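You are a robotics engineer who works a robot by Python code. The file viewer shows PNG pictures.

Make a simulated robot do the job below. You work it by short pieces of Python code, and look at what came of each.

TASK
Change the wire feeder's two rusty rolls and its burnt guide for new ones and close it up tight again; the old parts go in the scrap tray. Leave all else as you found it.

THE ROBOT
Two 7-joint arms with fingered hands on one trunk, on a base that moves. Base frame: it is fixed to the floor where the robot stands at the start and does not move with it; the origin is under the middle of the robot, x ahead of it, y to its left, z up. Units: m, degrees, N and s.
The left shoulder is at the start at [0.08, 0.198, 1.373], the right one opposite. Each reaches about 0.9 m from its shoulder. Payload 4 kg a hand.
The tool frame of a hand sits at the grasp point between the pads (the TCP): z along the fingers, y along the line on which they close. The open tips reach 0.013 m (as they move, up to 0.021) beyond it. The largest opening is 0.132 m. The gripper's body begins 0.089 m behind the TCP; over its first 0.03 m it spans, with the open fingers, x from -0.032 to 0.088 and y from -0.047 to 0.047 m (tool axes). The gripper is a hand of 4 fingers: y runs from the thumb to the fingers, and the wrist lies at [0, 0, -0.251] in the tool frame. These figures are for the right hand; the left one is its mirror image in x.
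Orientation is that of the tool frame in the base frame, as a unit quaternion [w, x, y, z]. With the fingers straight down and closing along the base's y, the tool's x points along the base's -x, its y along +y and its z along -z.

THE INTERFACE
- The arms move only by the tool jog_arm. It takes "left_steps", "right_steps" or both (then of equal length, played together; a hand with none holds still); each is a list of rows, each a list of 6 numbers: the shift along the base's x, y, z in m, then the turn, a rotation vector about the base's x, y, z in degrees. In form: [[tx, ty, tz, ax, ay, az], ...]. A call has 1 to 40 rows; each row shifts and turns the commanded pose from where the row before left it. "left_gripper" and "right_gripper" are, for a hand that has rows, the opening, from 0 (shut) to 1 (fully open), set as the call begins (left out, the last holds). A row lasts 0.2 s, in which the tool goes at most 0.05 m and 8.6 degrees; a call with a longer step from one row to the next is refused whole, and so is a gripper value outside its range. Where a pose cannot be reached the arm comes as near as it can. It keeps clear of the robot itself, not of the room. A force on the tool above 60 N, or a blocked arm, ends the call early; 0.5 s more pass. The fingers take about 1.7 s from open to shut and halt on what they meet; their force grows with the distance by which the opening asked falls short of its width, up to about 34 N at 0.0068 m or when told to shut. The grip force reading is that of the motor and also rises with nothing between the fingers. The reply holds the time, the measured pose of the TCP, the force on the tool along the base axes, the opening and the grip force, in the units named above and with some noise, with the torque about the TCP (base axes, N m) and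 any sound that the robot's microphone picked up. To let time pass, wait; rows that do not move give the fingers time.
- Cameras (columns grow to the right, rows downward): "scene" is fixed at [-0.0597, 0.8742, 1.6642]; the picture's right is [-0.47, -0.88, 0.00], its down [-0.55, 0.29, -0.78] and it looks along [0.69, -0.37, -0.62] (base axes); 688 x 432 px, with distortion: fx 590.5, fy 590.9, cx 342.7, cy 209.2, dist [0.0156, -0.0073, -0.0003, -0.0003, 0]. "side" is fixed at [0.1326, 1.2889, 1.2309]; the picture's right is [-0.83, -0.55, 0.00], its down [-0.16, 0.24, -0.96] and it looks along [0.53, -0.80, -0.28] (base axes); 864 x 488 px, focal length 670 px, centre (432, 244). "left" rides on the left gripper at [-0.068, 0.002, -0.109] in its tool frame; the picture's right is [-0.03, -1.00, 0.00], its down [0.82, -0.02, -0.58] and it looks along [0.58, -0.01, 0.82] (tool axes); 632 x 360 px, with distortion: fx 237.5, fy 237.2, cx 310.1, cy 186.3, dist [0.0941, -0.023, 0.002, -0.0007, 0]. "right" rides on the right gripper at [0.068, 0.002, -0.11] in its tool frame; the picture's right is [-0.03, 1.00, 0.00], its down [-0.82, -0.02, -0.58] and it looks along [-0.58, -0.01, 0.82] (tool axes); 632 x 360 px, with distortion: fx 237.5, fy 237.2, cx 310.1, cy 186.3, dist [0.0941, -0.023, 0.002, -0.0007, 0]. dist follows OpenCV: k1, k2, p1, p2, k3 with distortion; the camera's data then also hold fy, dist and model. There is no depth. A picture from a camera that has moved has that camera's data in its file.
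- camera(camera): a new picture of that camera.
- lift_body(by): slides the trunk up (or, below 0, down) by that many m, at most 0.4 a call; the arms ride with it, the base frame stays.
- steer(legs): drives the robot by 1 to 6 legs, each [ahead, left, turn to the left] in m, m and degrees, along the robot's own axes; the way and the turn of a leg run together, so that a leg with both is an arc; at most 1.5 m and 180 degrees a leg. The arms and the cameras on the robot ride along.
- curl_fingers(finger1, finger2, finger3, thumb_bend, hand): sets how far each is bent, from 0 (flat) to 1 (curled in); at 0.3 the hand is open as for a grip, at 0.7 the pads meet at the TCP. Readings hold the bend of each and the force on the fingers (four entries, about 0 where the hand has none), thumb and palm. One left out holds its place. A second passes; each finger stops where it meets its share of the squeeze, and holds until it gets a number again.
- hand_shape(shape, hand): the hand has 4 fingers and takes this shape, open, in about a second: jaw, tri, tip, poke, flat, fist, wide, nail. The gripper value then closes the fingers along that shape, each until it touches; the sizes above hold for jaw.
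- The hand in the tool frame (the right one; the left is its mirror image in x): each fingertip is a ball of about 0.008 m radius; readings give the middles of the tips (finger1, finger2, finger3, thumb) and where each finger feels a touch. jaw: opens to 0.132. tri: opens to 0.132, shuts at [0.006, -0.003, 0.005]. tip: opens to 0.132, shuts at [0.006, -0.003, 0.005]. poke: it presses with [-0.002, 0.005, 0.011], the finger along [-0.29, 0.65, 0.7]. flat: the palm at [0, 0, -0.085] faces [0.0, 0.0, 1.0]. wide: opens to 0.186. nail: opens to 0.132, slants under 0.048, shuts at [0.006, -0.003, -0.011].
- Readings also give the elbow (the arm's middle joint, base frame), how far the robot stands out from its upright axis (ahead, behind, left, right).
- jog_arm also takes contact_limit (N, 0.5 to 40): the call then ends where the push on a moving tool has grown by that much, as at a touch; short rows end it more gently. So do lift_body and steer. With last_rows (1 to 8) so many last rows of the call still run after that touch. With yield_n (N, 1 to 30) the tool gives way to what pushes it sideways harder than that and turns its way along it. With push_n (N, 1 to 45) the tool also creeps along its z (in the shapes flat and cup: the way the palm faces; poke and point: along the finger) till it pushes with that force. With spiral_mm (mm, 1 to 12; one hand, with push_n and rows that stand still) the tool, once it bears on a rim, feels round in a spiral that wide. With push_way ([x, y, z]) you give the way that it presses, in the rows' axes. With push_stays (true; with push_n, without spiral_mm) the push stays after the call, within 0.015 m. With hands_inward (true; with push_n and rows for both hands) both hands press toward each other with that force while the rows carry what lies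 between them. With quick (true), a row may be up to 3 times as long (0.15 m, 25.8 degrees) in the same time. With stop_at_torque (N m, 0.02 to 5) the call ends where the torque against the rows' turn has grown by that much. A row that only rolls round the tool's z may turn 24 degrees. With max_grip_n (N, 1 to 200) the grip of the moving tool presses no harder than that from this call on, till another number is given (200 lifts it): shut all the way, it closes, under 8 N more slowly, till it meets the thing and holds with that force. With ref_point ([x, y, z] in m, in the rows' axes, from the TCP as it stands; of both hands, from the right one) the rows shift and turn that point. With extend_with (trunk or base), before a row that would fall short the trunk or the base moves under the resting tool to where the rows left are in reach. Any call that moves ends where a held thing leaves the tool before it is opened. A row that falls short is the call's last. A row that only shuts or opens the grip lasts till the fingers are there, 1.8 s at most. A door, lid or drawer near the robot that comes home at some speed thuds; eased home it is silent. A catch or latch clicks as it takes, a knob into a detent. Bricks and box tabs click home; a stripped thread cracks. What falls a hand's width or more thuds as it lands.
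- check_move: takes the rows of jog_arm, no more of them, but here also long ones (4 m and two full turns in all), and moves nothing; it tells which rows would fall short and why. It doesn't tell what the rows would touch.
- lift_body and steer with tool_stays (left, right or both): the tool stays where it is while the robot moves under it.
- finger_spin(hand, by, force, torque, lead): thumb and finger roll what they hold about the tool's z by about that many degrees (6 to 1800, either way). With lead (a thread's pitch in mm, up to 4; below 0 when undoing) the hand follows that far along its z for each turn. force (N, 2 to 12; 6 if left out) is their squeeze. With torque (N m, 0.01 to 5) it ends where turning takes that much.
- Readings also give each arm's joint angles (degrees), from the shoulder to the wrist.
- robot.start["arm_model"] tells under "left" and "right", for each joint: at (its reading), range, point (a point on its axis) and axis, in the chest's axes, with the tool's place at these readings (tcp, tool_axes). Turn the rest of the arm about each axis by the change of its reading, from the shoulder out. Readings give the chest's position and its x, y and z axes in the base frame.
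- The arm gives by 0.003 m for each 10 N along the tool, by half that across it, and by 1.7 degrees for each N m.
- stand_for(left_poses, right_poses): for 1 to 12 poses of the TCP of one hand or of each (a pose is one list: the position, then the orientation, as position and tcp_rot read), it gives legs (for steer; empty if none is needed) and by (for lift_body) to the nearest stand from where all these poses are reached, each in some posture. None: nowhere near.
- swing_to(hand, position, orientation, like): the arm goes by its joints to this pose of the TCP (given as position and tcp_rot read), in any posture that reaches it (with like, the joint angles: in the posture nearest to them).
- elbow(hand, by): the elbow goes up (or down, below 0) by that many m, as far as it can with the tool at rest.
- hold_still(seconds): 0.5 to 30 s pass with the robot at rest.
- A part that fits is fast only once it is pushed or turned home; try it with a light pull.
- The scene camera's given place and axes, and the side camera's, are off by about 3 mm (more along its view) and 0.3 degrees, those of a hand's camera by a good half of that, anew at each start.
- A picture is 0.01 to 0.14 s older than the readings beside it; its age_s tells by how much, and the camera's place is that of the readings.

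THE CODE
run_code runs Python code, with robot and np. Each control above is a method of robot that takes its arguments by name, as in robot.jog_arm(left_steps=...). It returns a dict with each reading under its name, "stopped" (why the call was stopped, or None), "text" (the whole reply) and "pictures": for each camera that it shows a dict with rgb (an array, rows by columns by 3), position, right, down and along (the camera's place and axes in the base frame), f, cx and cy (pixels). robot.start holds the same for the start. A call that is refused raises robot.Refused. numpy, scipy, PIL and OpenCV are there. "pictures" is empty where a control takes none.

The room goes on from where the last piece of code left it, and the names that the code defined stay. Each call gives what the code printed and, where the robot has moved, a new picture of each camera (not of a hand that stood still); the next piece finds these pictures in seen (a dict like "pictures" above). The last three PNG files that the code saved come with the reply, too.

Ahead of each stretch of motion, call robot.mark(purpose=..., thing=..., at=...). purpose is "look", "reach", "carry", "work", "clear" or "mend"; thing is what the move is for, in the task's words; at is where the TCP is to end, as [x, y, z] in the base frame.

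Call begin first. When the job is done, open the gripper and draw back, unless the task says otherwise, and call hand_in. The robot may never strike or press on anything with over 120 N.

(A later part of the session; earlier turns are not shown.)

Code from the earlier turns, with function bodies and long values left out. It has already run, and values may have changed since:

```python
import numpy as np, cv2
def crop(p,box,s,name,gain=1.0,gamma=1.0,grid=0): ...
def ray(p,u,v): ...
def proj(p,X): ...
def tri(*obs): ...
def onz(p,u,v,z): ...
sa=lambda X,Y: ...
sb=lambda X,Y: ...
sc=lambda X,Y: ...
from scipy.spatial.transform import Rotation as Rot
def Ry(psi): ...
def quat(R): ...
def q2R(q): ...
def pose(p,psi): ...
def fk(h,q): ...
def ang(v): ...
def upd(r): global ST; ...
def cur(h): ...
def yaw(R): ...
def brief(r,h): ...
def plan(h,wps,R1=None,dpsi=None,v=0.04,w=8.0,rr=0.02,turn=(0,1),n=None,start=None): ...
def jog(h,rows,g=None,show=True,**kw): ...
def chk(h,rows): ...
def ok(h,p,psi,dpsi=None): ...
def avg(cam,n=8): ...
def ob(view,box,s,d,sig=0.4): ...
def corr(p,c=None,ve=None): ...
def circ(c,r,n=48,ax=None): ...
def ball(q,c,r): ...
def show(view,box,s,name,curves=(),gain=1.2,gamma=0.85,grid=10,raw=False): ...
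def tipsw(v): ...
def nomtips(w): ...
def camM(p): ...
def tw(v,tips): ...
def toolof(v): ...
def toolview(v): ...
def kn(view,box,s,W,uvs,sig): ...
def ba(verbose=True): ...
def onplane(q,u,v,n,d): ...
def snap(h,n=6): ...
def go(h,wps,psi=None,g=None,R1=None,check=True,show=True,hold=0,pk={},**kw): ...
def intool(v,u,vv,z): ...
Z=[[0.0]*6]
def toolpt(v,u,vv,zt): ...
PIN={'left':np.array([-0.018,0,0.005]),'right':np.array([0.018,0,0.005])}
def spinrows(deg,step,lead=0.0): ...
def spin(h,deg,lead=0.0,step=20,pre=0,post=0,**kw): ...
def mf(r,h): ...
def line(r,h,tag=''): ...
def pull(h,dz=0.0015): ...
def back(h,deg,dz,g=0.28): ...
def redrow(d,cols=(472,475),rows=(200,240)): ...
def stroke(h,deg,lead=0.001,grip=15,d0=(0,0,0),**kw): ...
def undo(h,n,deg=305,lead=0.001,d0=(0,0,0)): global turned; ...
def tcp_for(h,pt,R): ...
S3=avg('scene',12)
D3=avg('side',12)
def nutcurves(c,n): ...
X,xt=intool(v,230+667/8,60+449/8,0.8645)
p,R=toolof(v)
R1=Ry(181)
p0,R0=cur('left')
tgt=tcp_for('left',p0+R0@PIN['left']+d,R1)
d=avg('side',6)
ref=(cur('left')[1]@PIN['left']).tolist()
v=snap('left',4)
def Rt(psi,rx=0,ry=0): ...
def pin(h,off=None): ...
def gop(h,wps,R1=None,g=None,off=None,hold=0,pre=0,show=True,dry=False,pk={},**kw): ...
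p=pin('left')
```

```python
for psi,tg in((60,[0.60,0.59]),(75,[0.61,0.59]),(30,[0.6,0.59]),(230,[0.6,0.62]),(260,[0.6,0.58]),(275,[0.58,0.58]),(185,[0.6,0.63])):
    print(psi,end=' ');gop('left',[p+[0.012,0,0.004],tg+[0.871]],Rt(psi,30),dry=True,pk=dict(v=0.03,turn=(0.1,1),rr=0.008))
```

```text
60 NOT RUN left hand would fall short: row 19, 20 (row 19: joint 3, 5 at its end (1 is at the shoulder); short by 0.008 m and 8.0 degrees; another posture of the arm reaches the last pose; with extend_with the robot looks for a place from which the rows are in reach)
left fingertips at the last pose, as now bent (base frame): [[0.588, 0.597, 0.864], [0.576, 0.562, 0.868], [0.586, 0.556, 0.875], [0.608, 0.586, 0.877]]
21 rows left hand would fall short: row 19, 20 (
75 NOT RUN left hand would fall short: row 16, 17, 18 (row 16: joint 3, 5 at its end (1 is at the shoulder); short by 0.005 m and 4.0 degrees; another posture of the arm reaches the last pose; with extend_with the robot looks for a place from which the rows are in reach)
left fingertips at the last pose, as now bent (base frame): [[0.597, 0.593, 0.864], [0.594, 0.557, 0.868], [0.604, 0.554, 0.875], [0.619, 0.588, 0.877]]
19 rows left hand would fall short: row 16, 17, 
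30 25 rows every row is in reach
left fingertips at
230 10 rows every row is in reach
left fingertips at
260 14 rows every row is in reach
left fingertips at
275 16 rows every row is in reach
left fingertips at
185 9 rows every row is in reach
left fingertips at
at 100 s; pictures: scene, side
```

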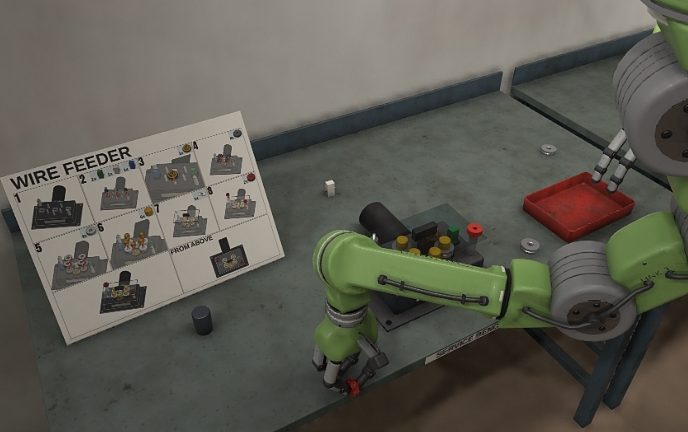

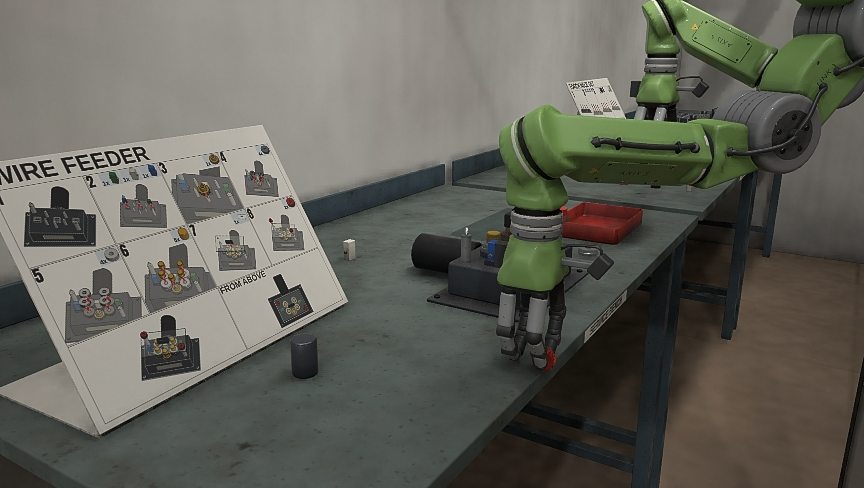

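```python
robot.mark(purpose='mend',thing="the dropped red nut",at=[0.594,0.605,0.87])
p=pin('left')
r=gop('left',[p+[0.012,0,0.004],[0.585,0.59,0.870]],Rt(250,30),pk=dict(v=0.025,turn=(0.1,1),rr=0.008))
v=snap('left',4);show(v,(230,80,390,210),8,'a.png',[ball(corr(v),c,0.008) for c in tipsw(v)])
def look(pt,name,cam='side',w=40,h=30,s=16,curves=(),n=6):
    d=avg(cam,n);u=proj(corr(d),pt)[0].astype(int);H,W=d['rgb'].shape[:2]
    box=(max(0,u[0]-w),max(0,u[1]-h),min(W,u[0]+w),min(H,u[1]+h));show(d,box,s,name,curves,1.3,0.8,5);return d
d=look([0.585,0.59,0.87],'b.png');print(pin('left'))
```

```text
left t 102.6 p [0.5934 0.6062 0.8739] yaw 249.6 z [-0.472  0.168 -0.865] F [-0.1, 0.3, 0.1] T [0.0, -0.01, 0.01] w 0.0059 gf 5.7 stop None
   ff [5.7, 0.2, 0.0, 0.0, 4.9, 0.0] tips [[-0.0175, 0.0138, 0.004], [0.0173, 0.0061, 0.004], [0.0181, -0.0064, 0.0041], [-0.0187, -0.0117, 0.0047]] J [25.7, 23.8, 29.2, 29.5, 111.2, 130.4, 85.6]
   > left_touch: [[-0.0187, 0.0099, 0.0043], -, -, [-0.0186, -0.0065, 0.0036]]
   > left joints allow a turn about the tool's z of: [270.0, -90.0]
[0.5848 0.5901 0.8697]
at 103 s; pictures: scene, left, side, a.png, b.png
```

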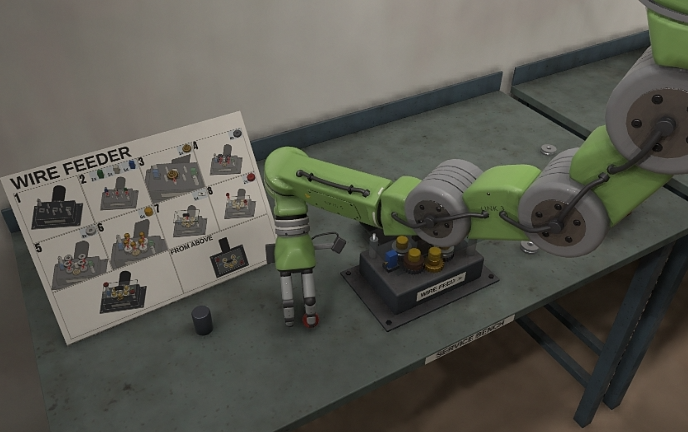

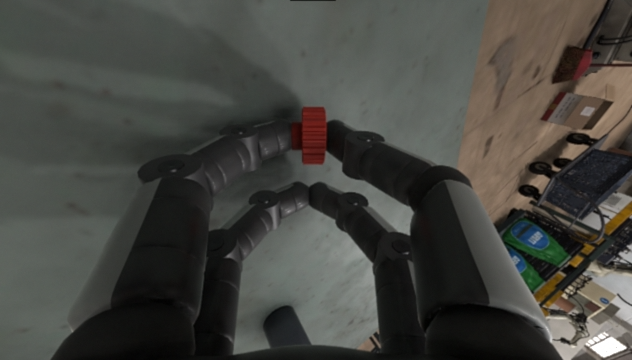

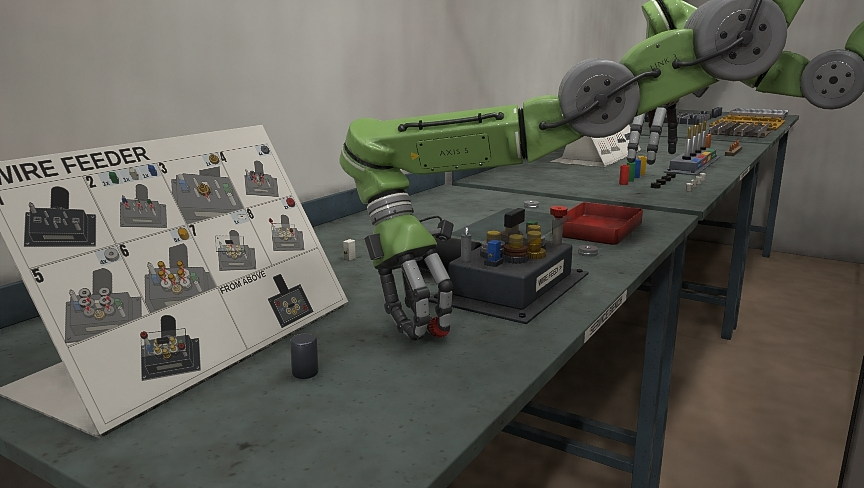

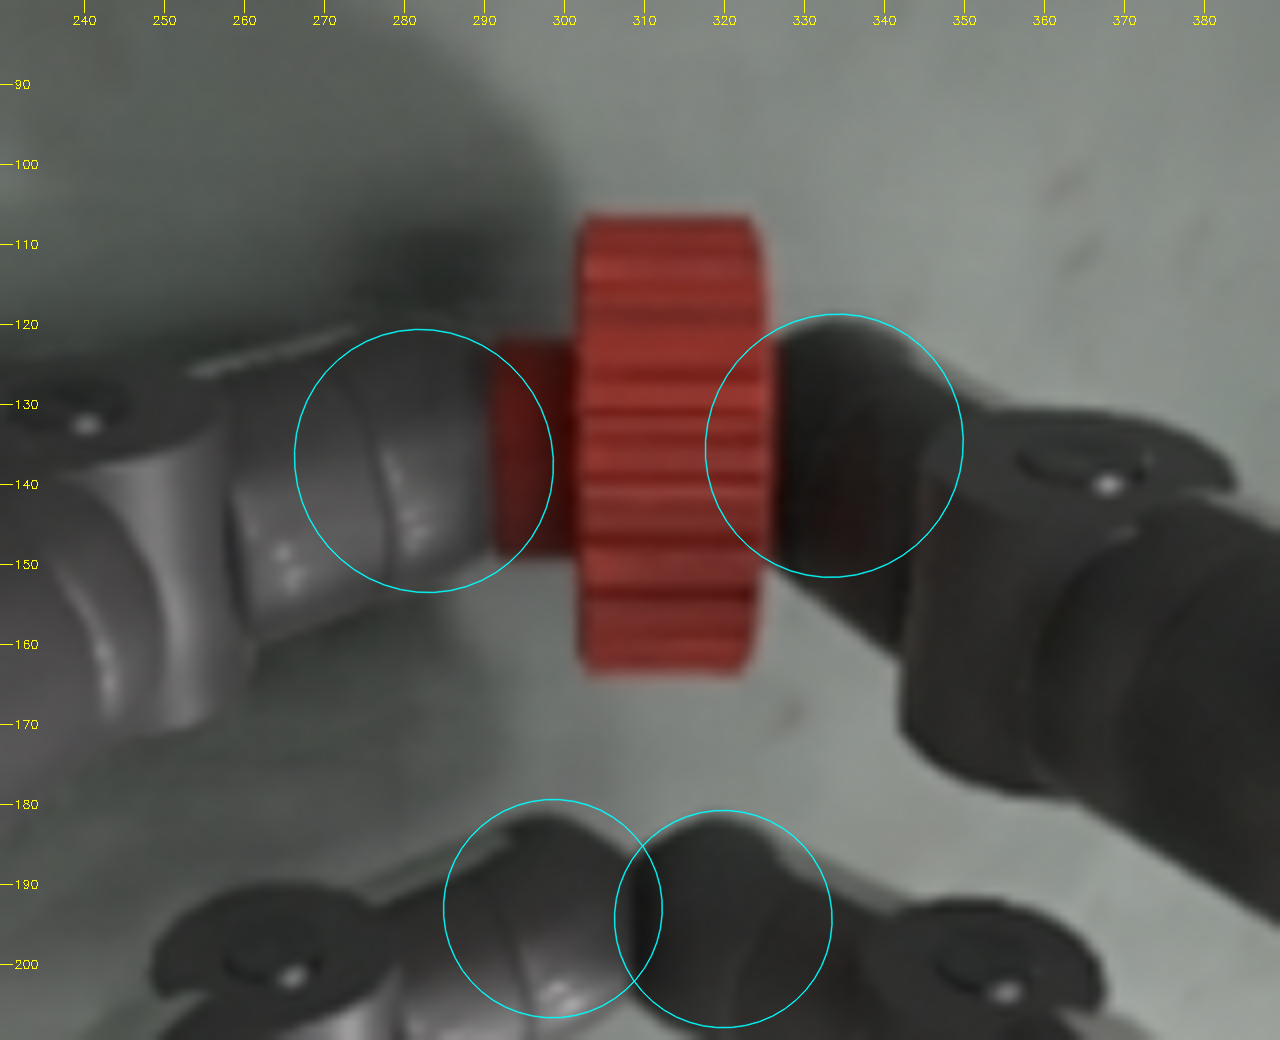

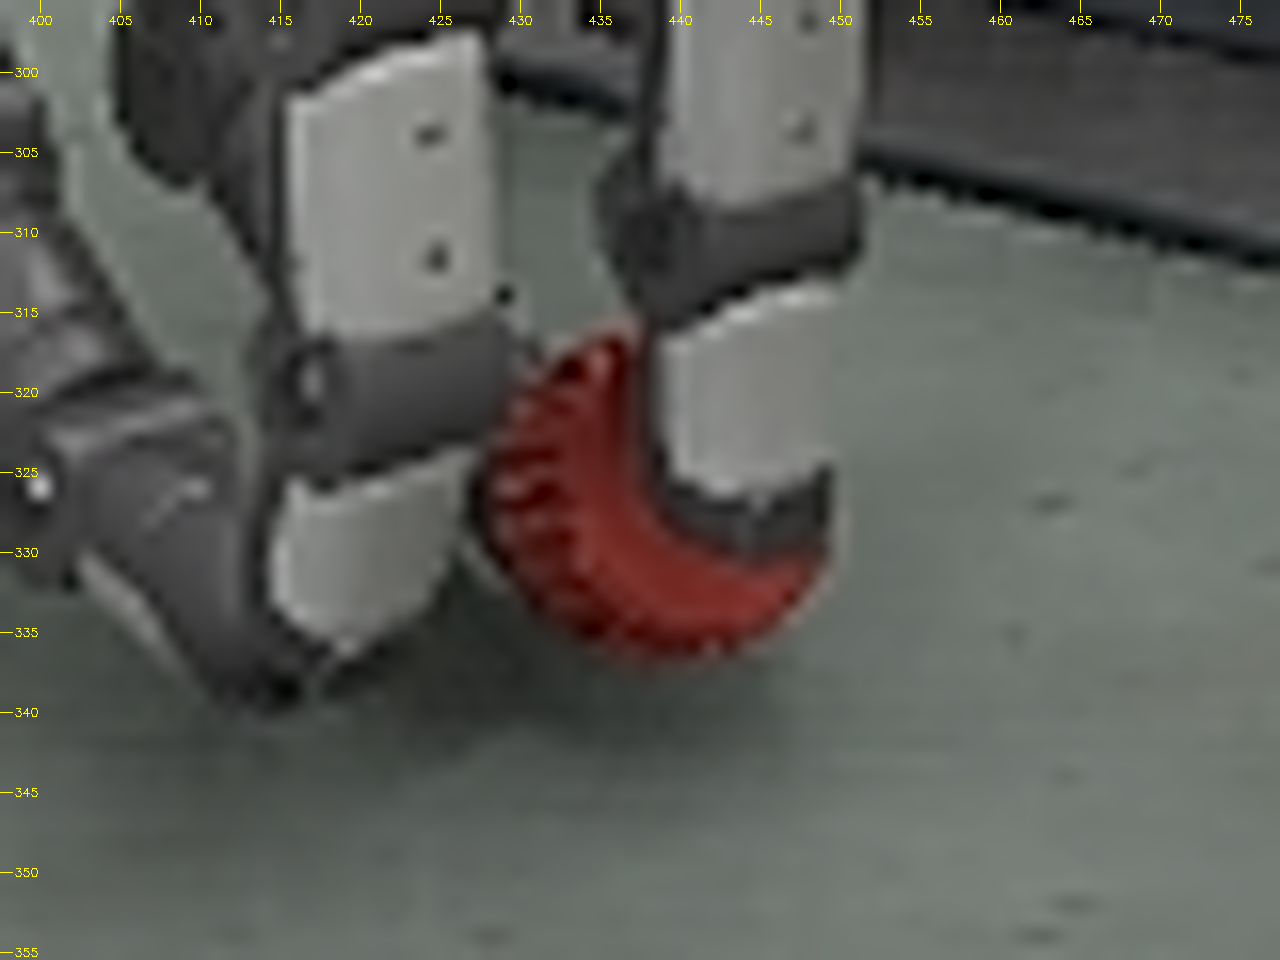

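```python
r=jog('left',[[0,0,-0.001,0,0,0]]*9,contact_limit=1.5);print(pin('left'))
v=snap('left',4);show(v,(230,80,390,210),8,'a.png',[ball(corr(v),c,0.008) for c in tipsw(v)])
d=look([0.585,0.59,0.87],'b.png')
```

```text
left t 104.8 p [0.5925 0.6077 0.8677] yaw 249.5 z [-0.472  0.171 -0.865] F [-0.8, -0.1, 0.3] T [-0.07, 0.01, 0.0] w 0.0069 gf 6.2 stop stopped in row 9 (left hand): the force on the tool changed by as much as was asked; the commanded pose now lies on the row's line, as far along as the tool got
   ff [8.9, 0.0, 0.0, 0.0, 6.3, 0.1] tips [[-0.0178, 0.0151, 0.0034], [0.0173, 0.0061, 0.004], [0.0181, -0.0064, 0.0041], [-0.0187, -0.0117, 0.0047]] J [25.7, 24.8, 27.2, 29.6, 112.3, 128.9, 86.8]
   > left_touch: [[-0.02, 0.0095, 0.0052], -, -, [-0.0193, -0.0076, 0.0035]]
   > left joints allow a turn about the tool's z of: [270.0, -90.0]
   > stopped in row 9 (left hand): the force on the tool changed by as much as was asked; the commanded pose now lies on the row's line, as far along as the tool got
[0.5839 0.5917 0.8635]
at 105 s; pictures: scene, left, side, a.png, b.png
```

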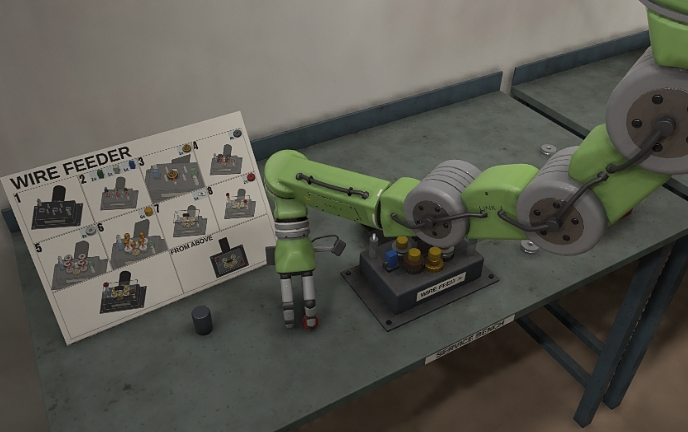

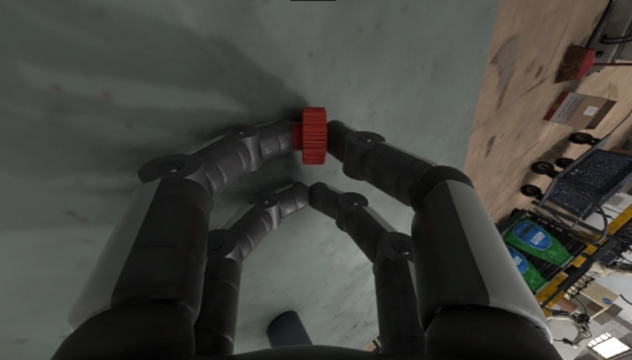

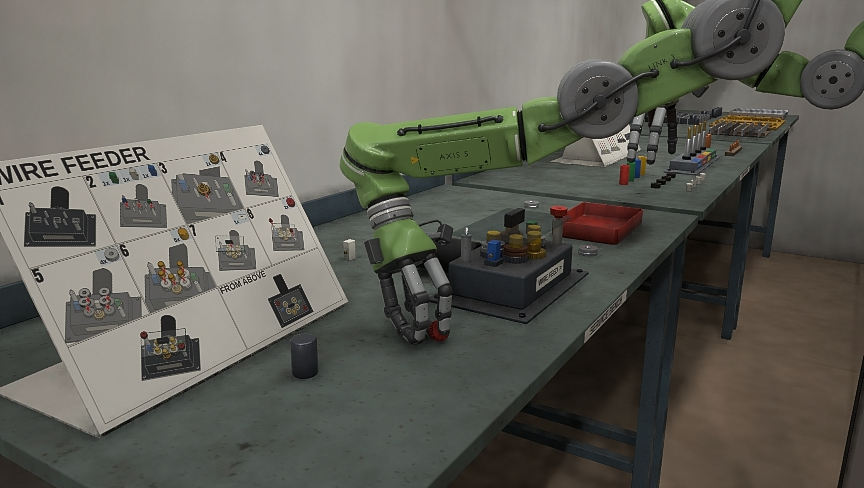

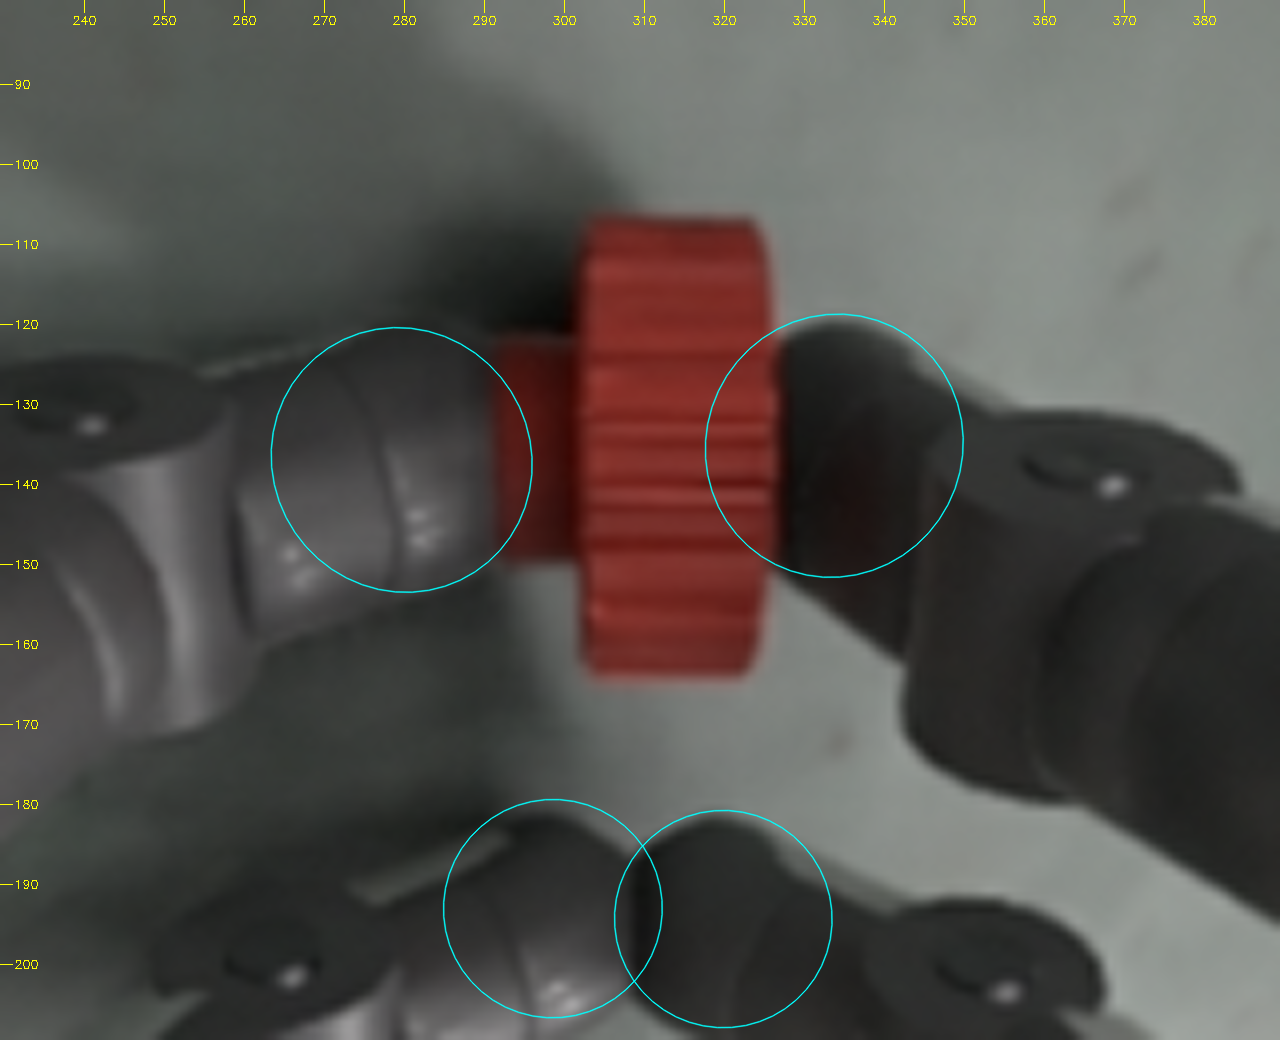

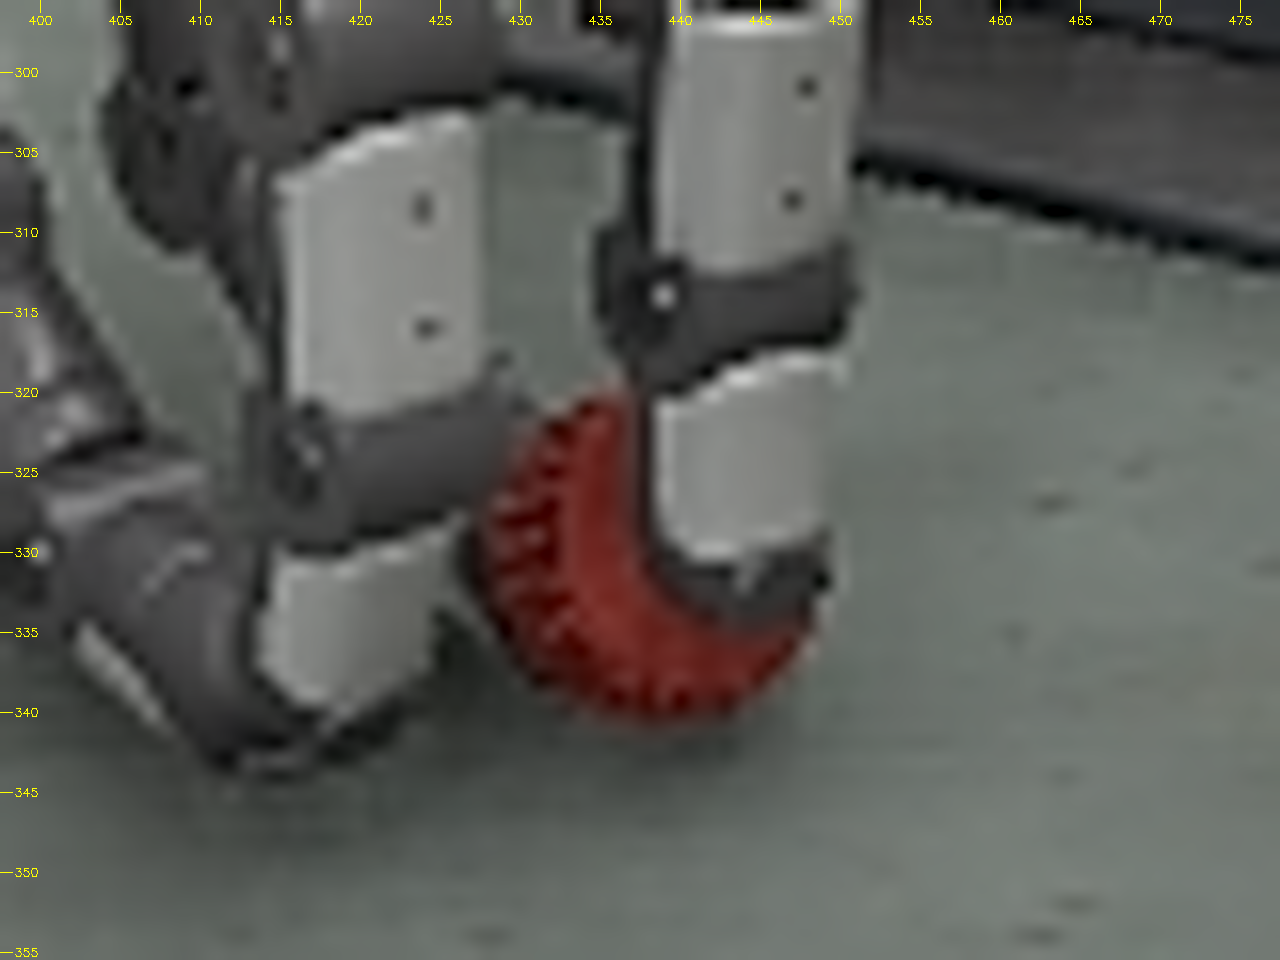

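```python
R=cur('left')[1];u=R[:,1].copy();u[2]=0;u/=np.linalg.norm(u)
rows=[list(u*a+[0,0,b])+[0,0,0] for a,b in((0.001,0.003),(0.002,0.004),(0.002,0.0035),(0.001,0.003),(0,0.006),(0,0.008),(0,0.005))]
r=jog('left',rows,g=0.42)
v=snap('left',4);show(v,(200,60,420,230),6,'a.png',[])
d=look([0.59,0.585,0.86],'b.png');d=look([0.59,0.585,0.86],'c.png','scene',30,25,20)
```

```text
left t 106.5 p [0.5981 0.6038 0.9021] yaw 249.5 z [-0.468  0.169 -0.867] F [-0.2, -1.6, 0.2] T [-0.01, 0.01, 0.02] w 0.0558 gf 0.0 stop None
   ff [0.0, 0.0, 0.0, 0.0, 0.0, 0.1] tips [[-0.018, 0.036, 0.0051], [0.0181, 0.0347, 0.005], [0.018, -0.0361, 0.0052], [-0.0185, -0.035, 0.0048]] J [25.2, 21.7, 35.3, 29.0, 107.3, 136.0, 80.8]
   > left joints allow a turn about the tool's z of: [260.0, -100.0]
at 107 s; pictures: scene, left, side, a.png, b.png, c.png
```

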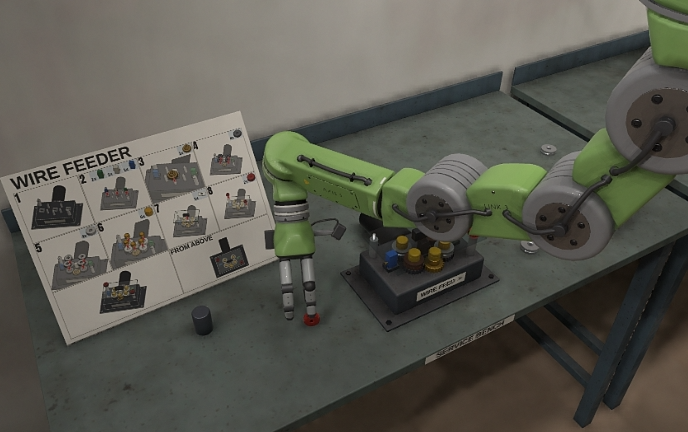

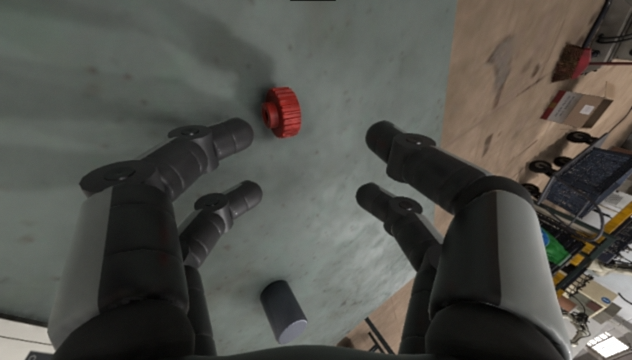

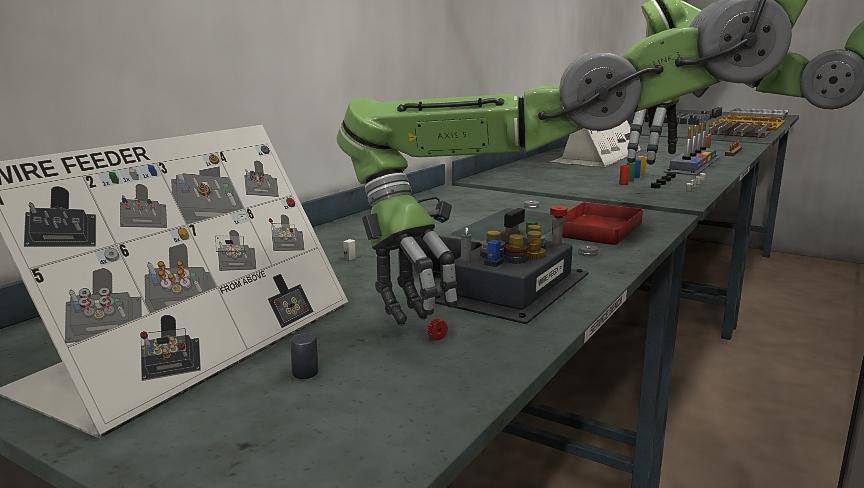

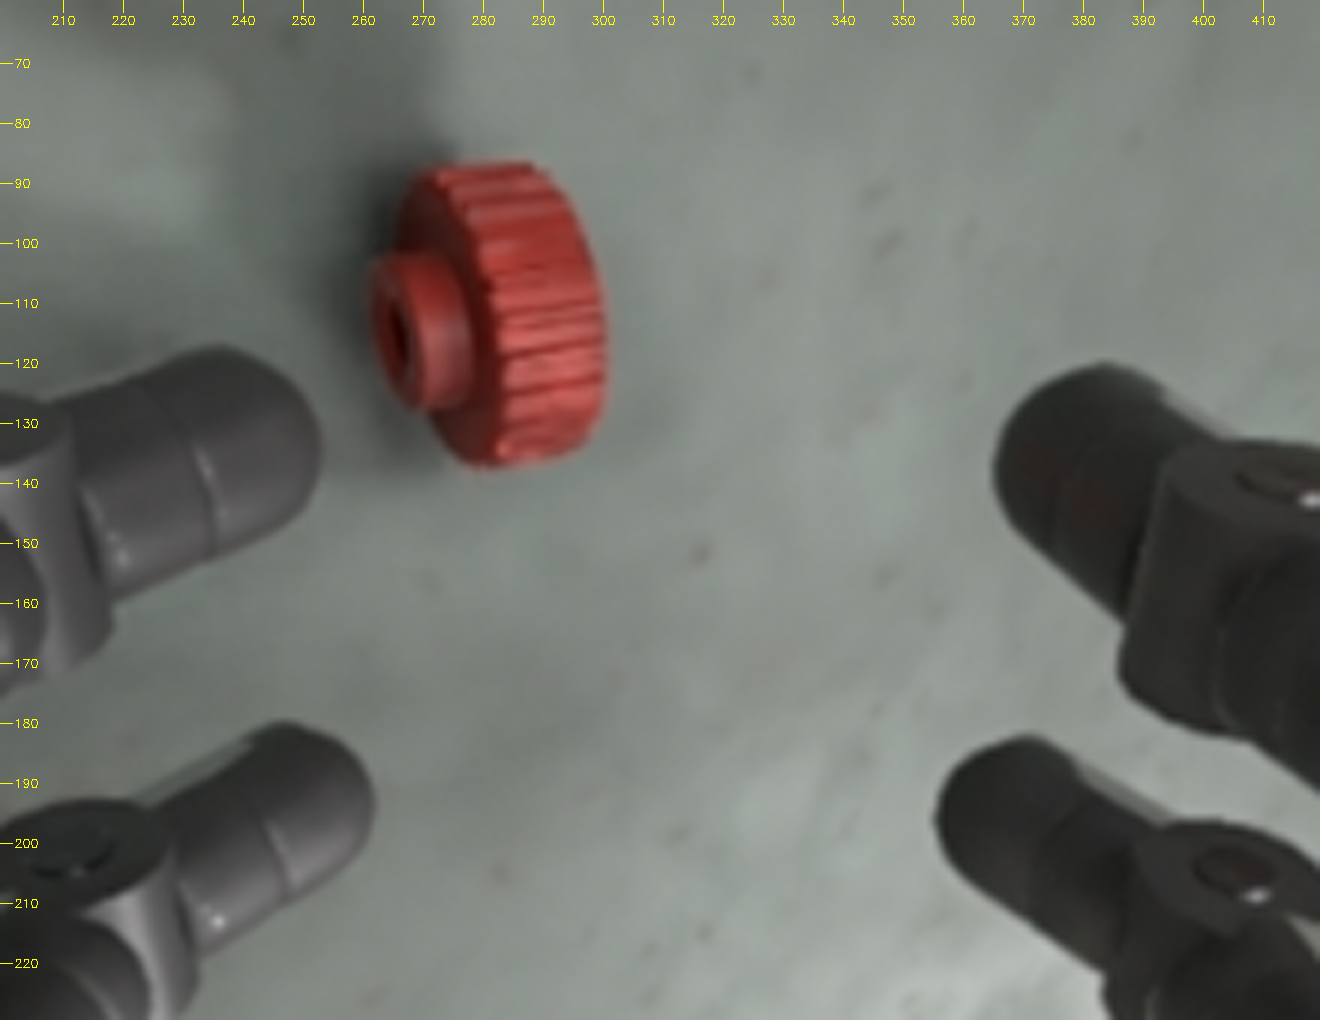

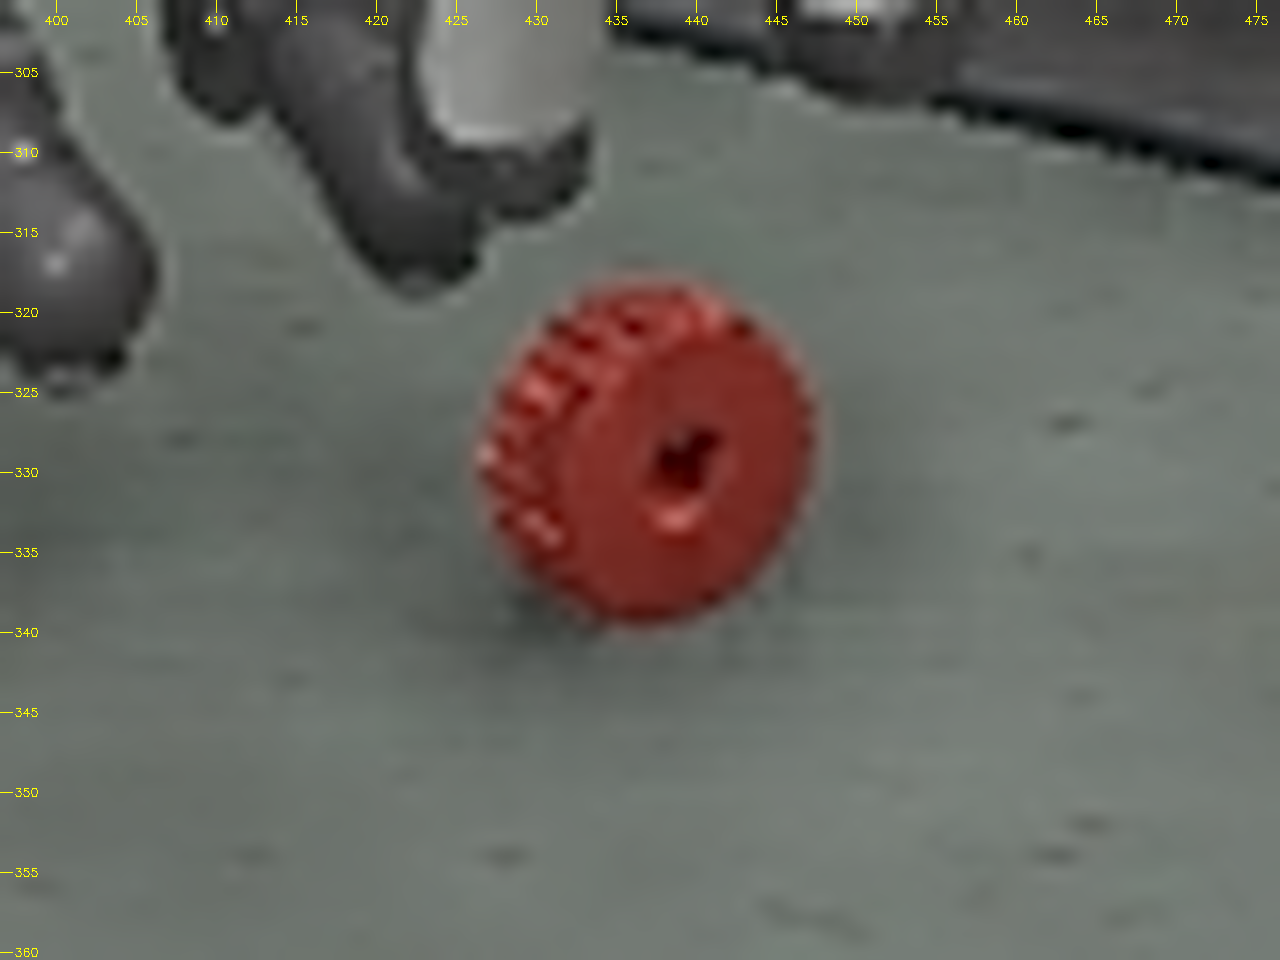

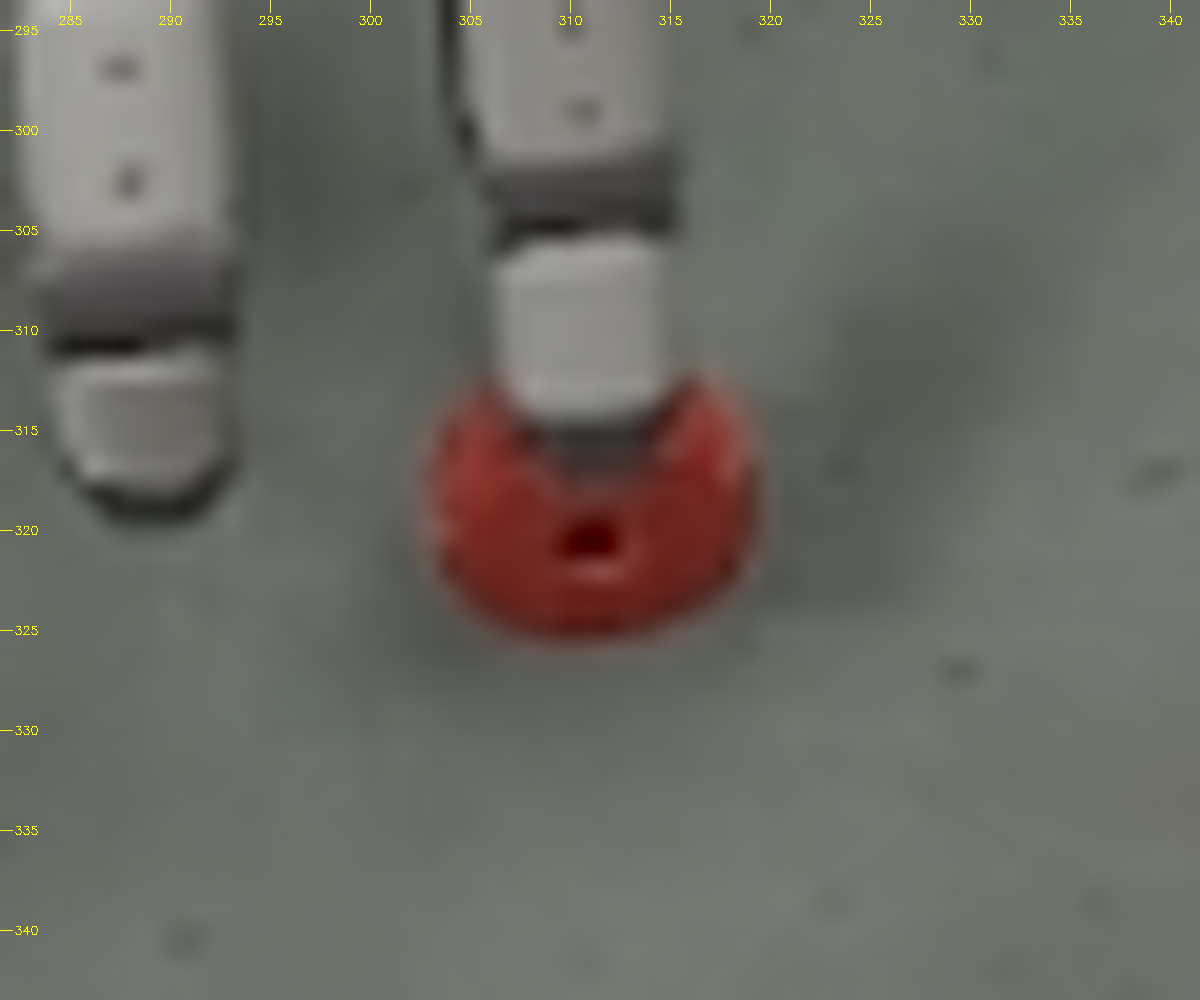

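```python
Xt,e=tri((corr(D3),398+683/16,301+475/16),(corr(S3),282+592/20,294+548/20));print(Xt,e)
Xc=onz(corr(v),200+398/6,60+335/6,0.8642);print(Xc,Xc-Xt)
n=-u
show(v,(200,60,420,230),6,'a.png',nutcurves(Xt,n))
print(u,tipsw(v))
```

```text
[0.5817 0.5896 0.865 ] [np.float64(0.00046648420110942965), np.float64(0.0004664842011093013)]
[0.5982 0.5825 0.8642] [ 0.0166 -0.0071 -0.0008]
[ 0.9367 -0.3501  0.    ] [[0.6184 0.5771 0.8794]
 [0.6299 0.6113 0.8801]
 [0.5723 0.6326 0.9152]
 [0.5607 0.598  0.9151]]
at 107 s; pictures: a.png
```

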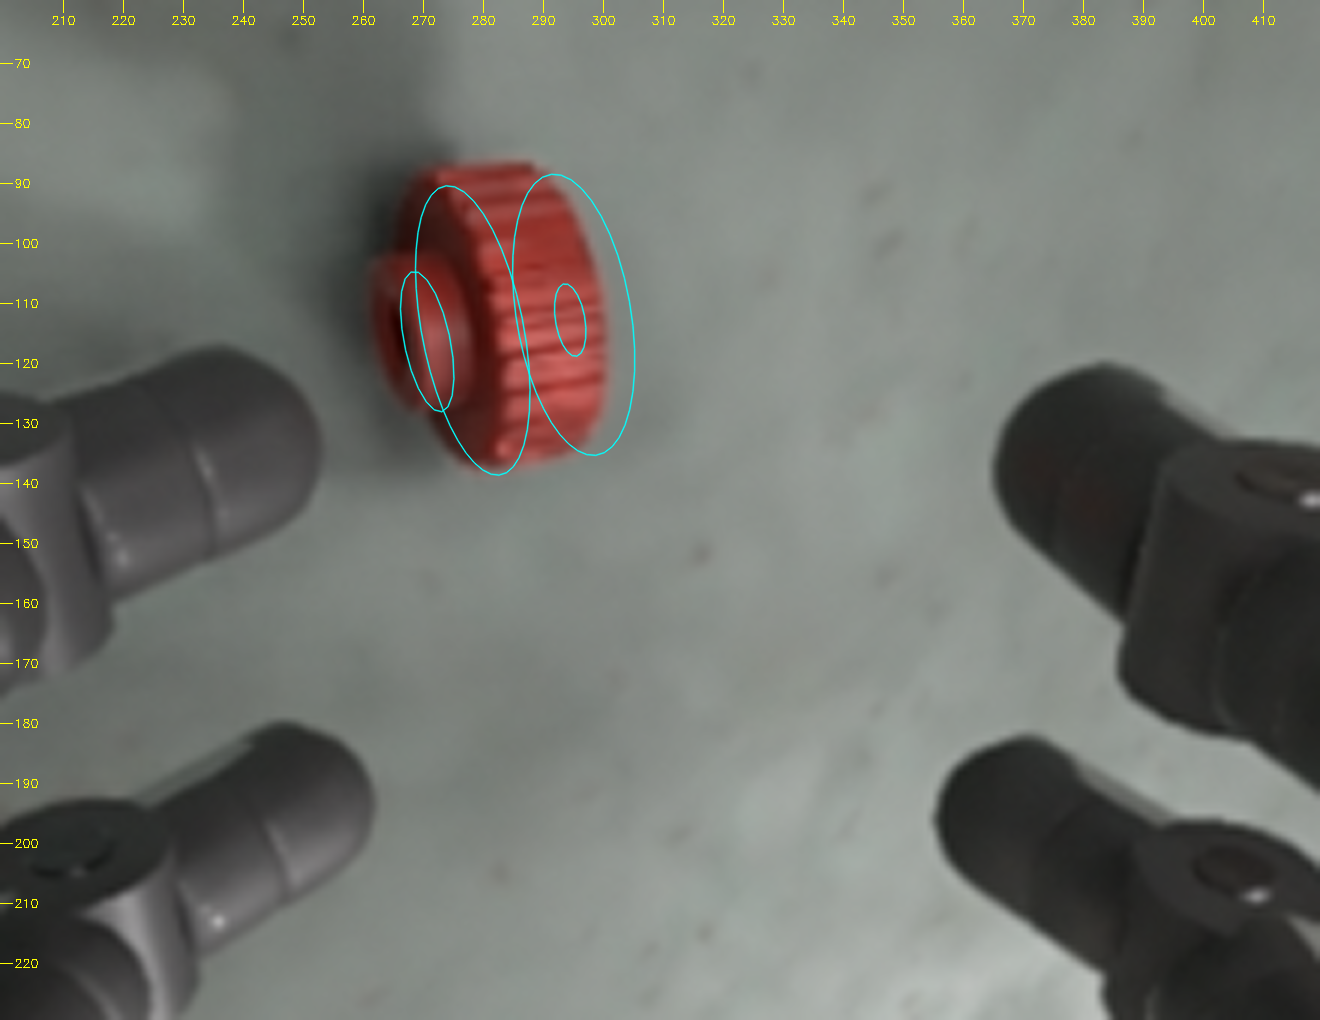

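```python
Xt=np.array([0.583,0.589,0.8645]);TH=np.array([-0.0185,-0.0355,0.005])
a=Xt-0.016*u;a[2]=0.873
robot.mark(purpose='mend',thing="the dropped red nut",at=[0.63,0.59,0.884])
r=gop('left',[a+[0,0,0.012],a],Ry(249.5),off=TH,pk=dict(v=0.012,turn=(0,0.75),w=7,rr=0.006),show=False)
rows=[list(u*x+[0,0,z])+[0,0,0] for x,z in((0.003,0),(0.005,0),(0.005,0.001),(0.005,0.002),(0.004,0.002),(0.003,0.001))]
r=jog('left',rows+Z*2)
v=snap('left',4);show(v,(200,60,420,230),6,'a.png',[])
d=look([0.595,0.585,0.86],'b.png');d=look([0.595,0.585,0.86],'c.png','scene',30,25,20)
```

```text
left t 110.5 p [0.6323 0.591  0.8833] yaw 249.5 z [-0.002  0.003 -1.   ] F [0.2, -0.5, -0.1] T [-0.01, 0.0, 0.0] w 0.0556 gf 0.0 stop None
   ff [0.0, 0.0, 0.0, 0.1, 0.1, 0.0] tips [[-0.018, 0.036, 0.0051], [0.0181, 0.0347, 0.005], [0.018, -0.0361, 0.0052], [-0.0185, -0.035, 0.0048]] J [32.8, 6.0, 36.9, 55.1, 138.3, 121.1, 85.2]
   > left_mean force: [0.12, 0.11, 0.09]
   > right_mean force: [0.07, 0.07, 0.28]
   > left joints allow a turn about the tool's z of: [270.0, -90.0]
at 110 s; pictures: scene, left, side, a.png, b.png, c.png
```

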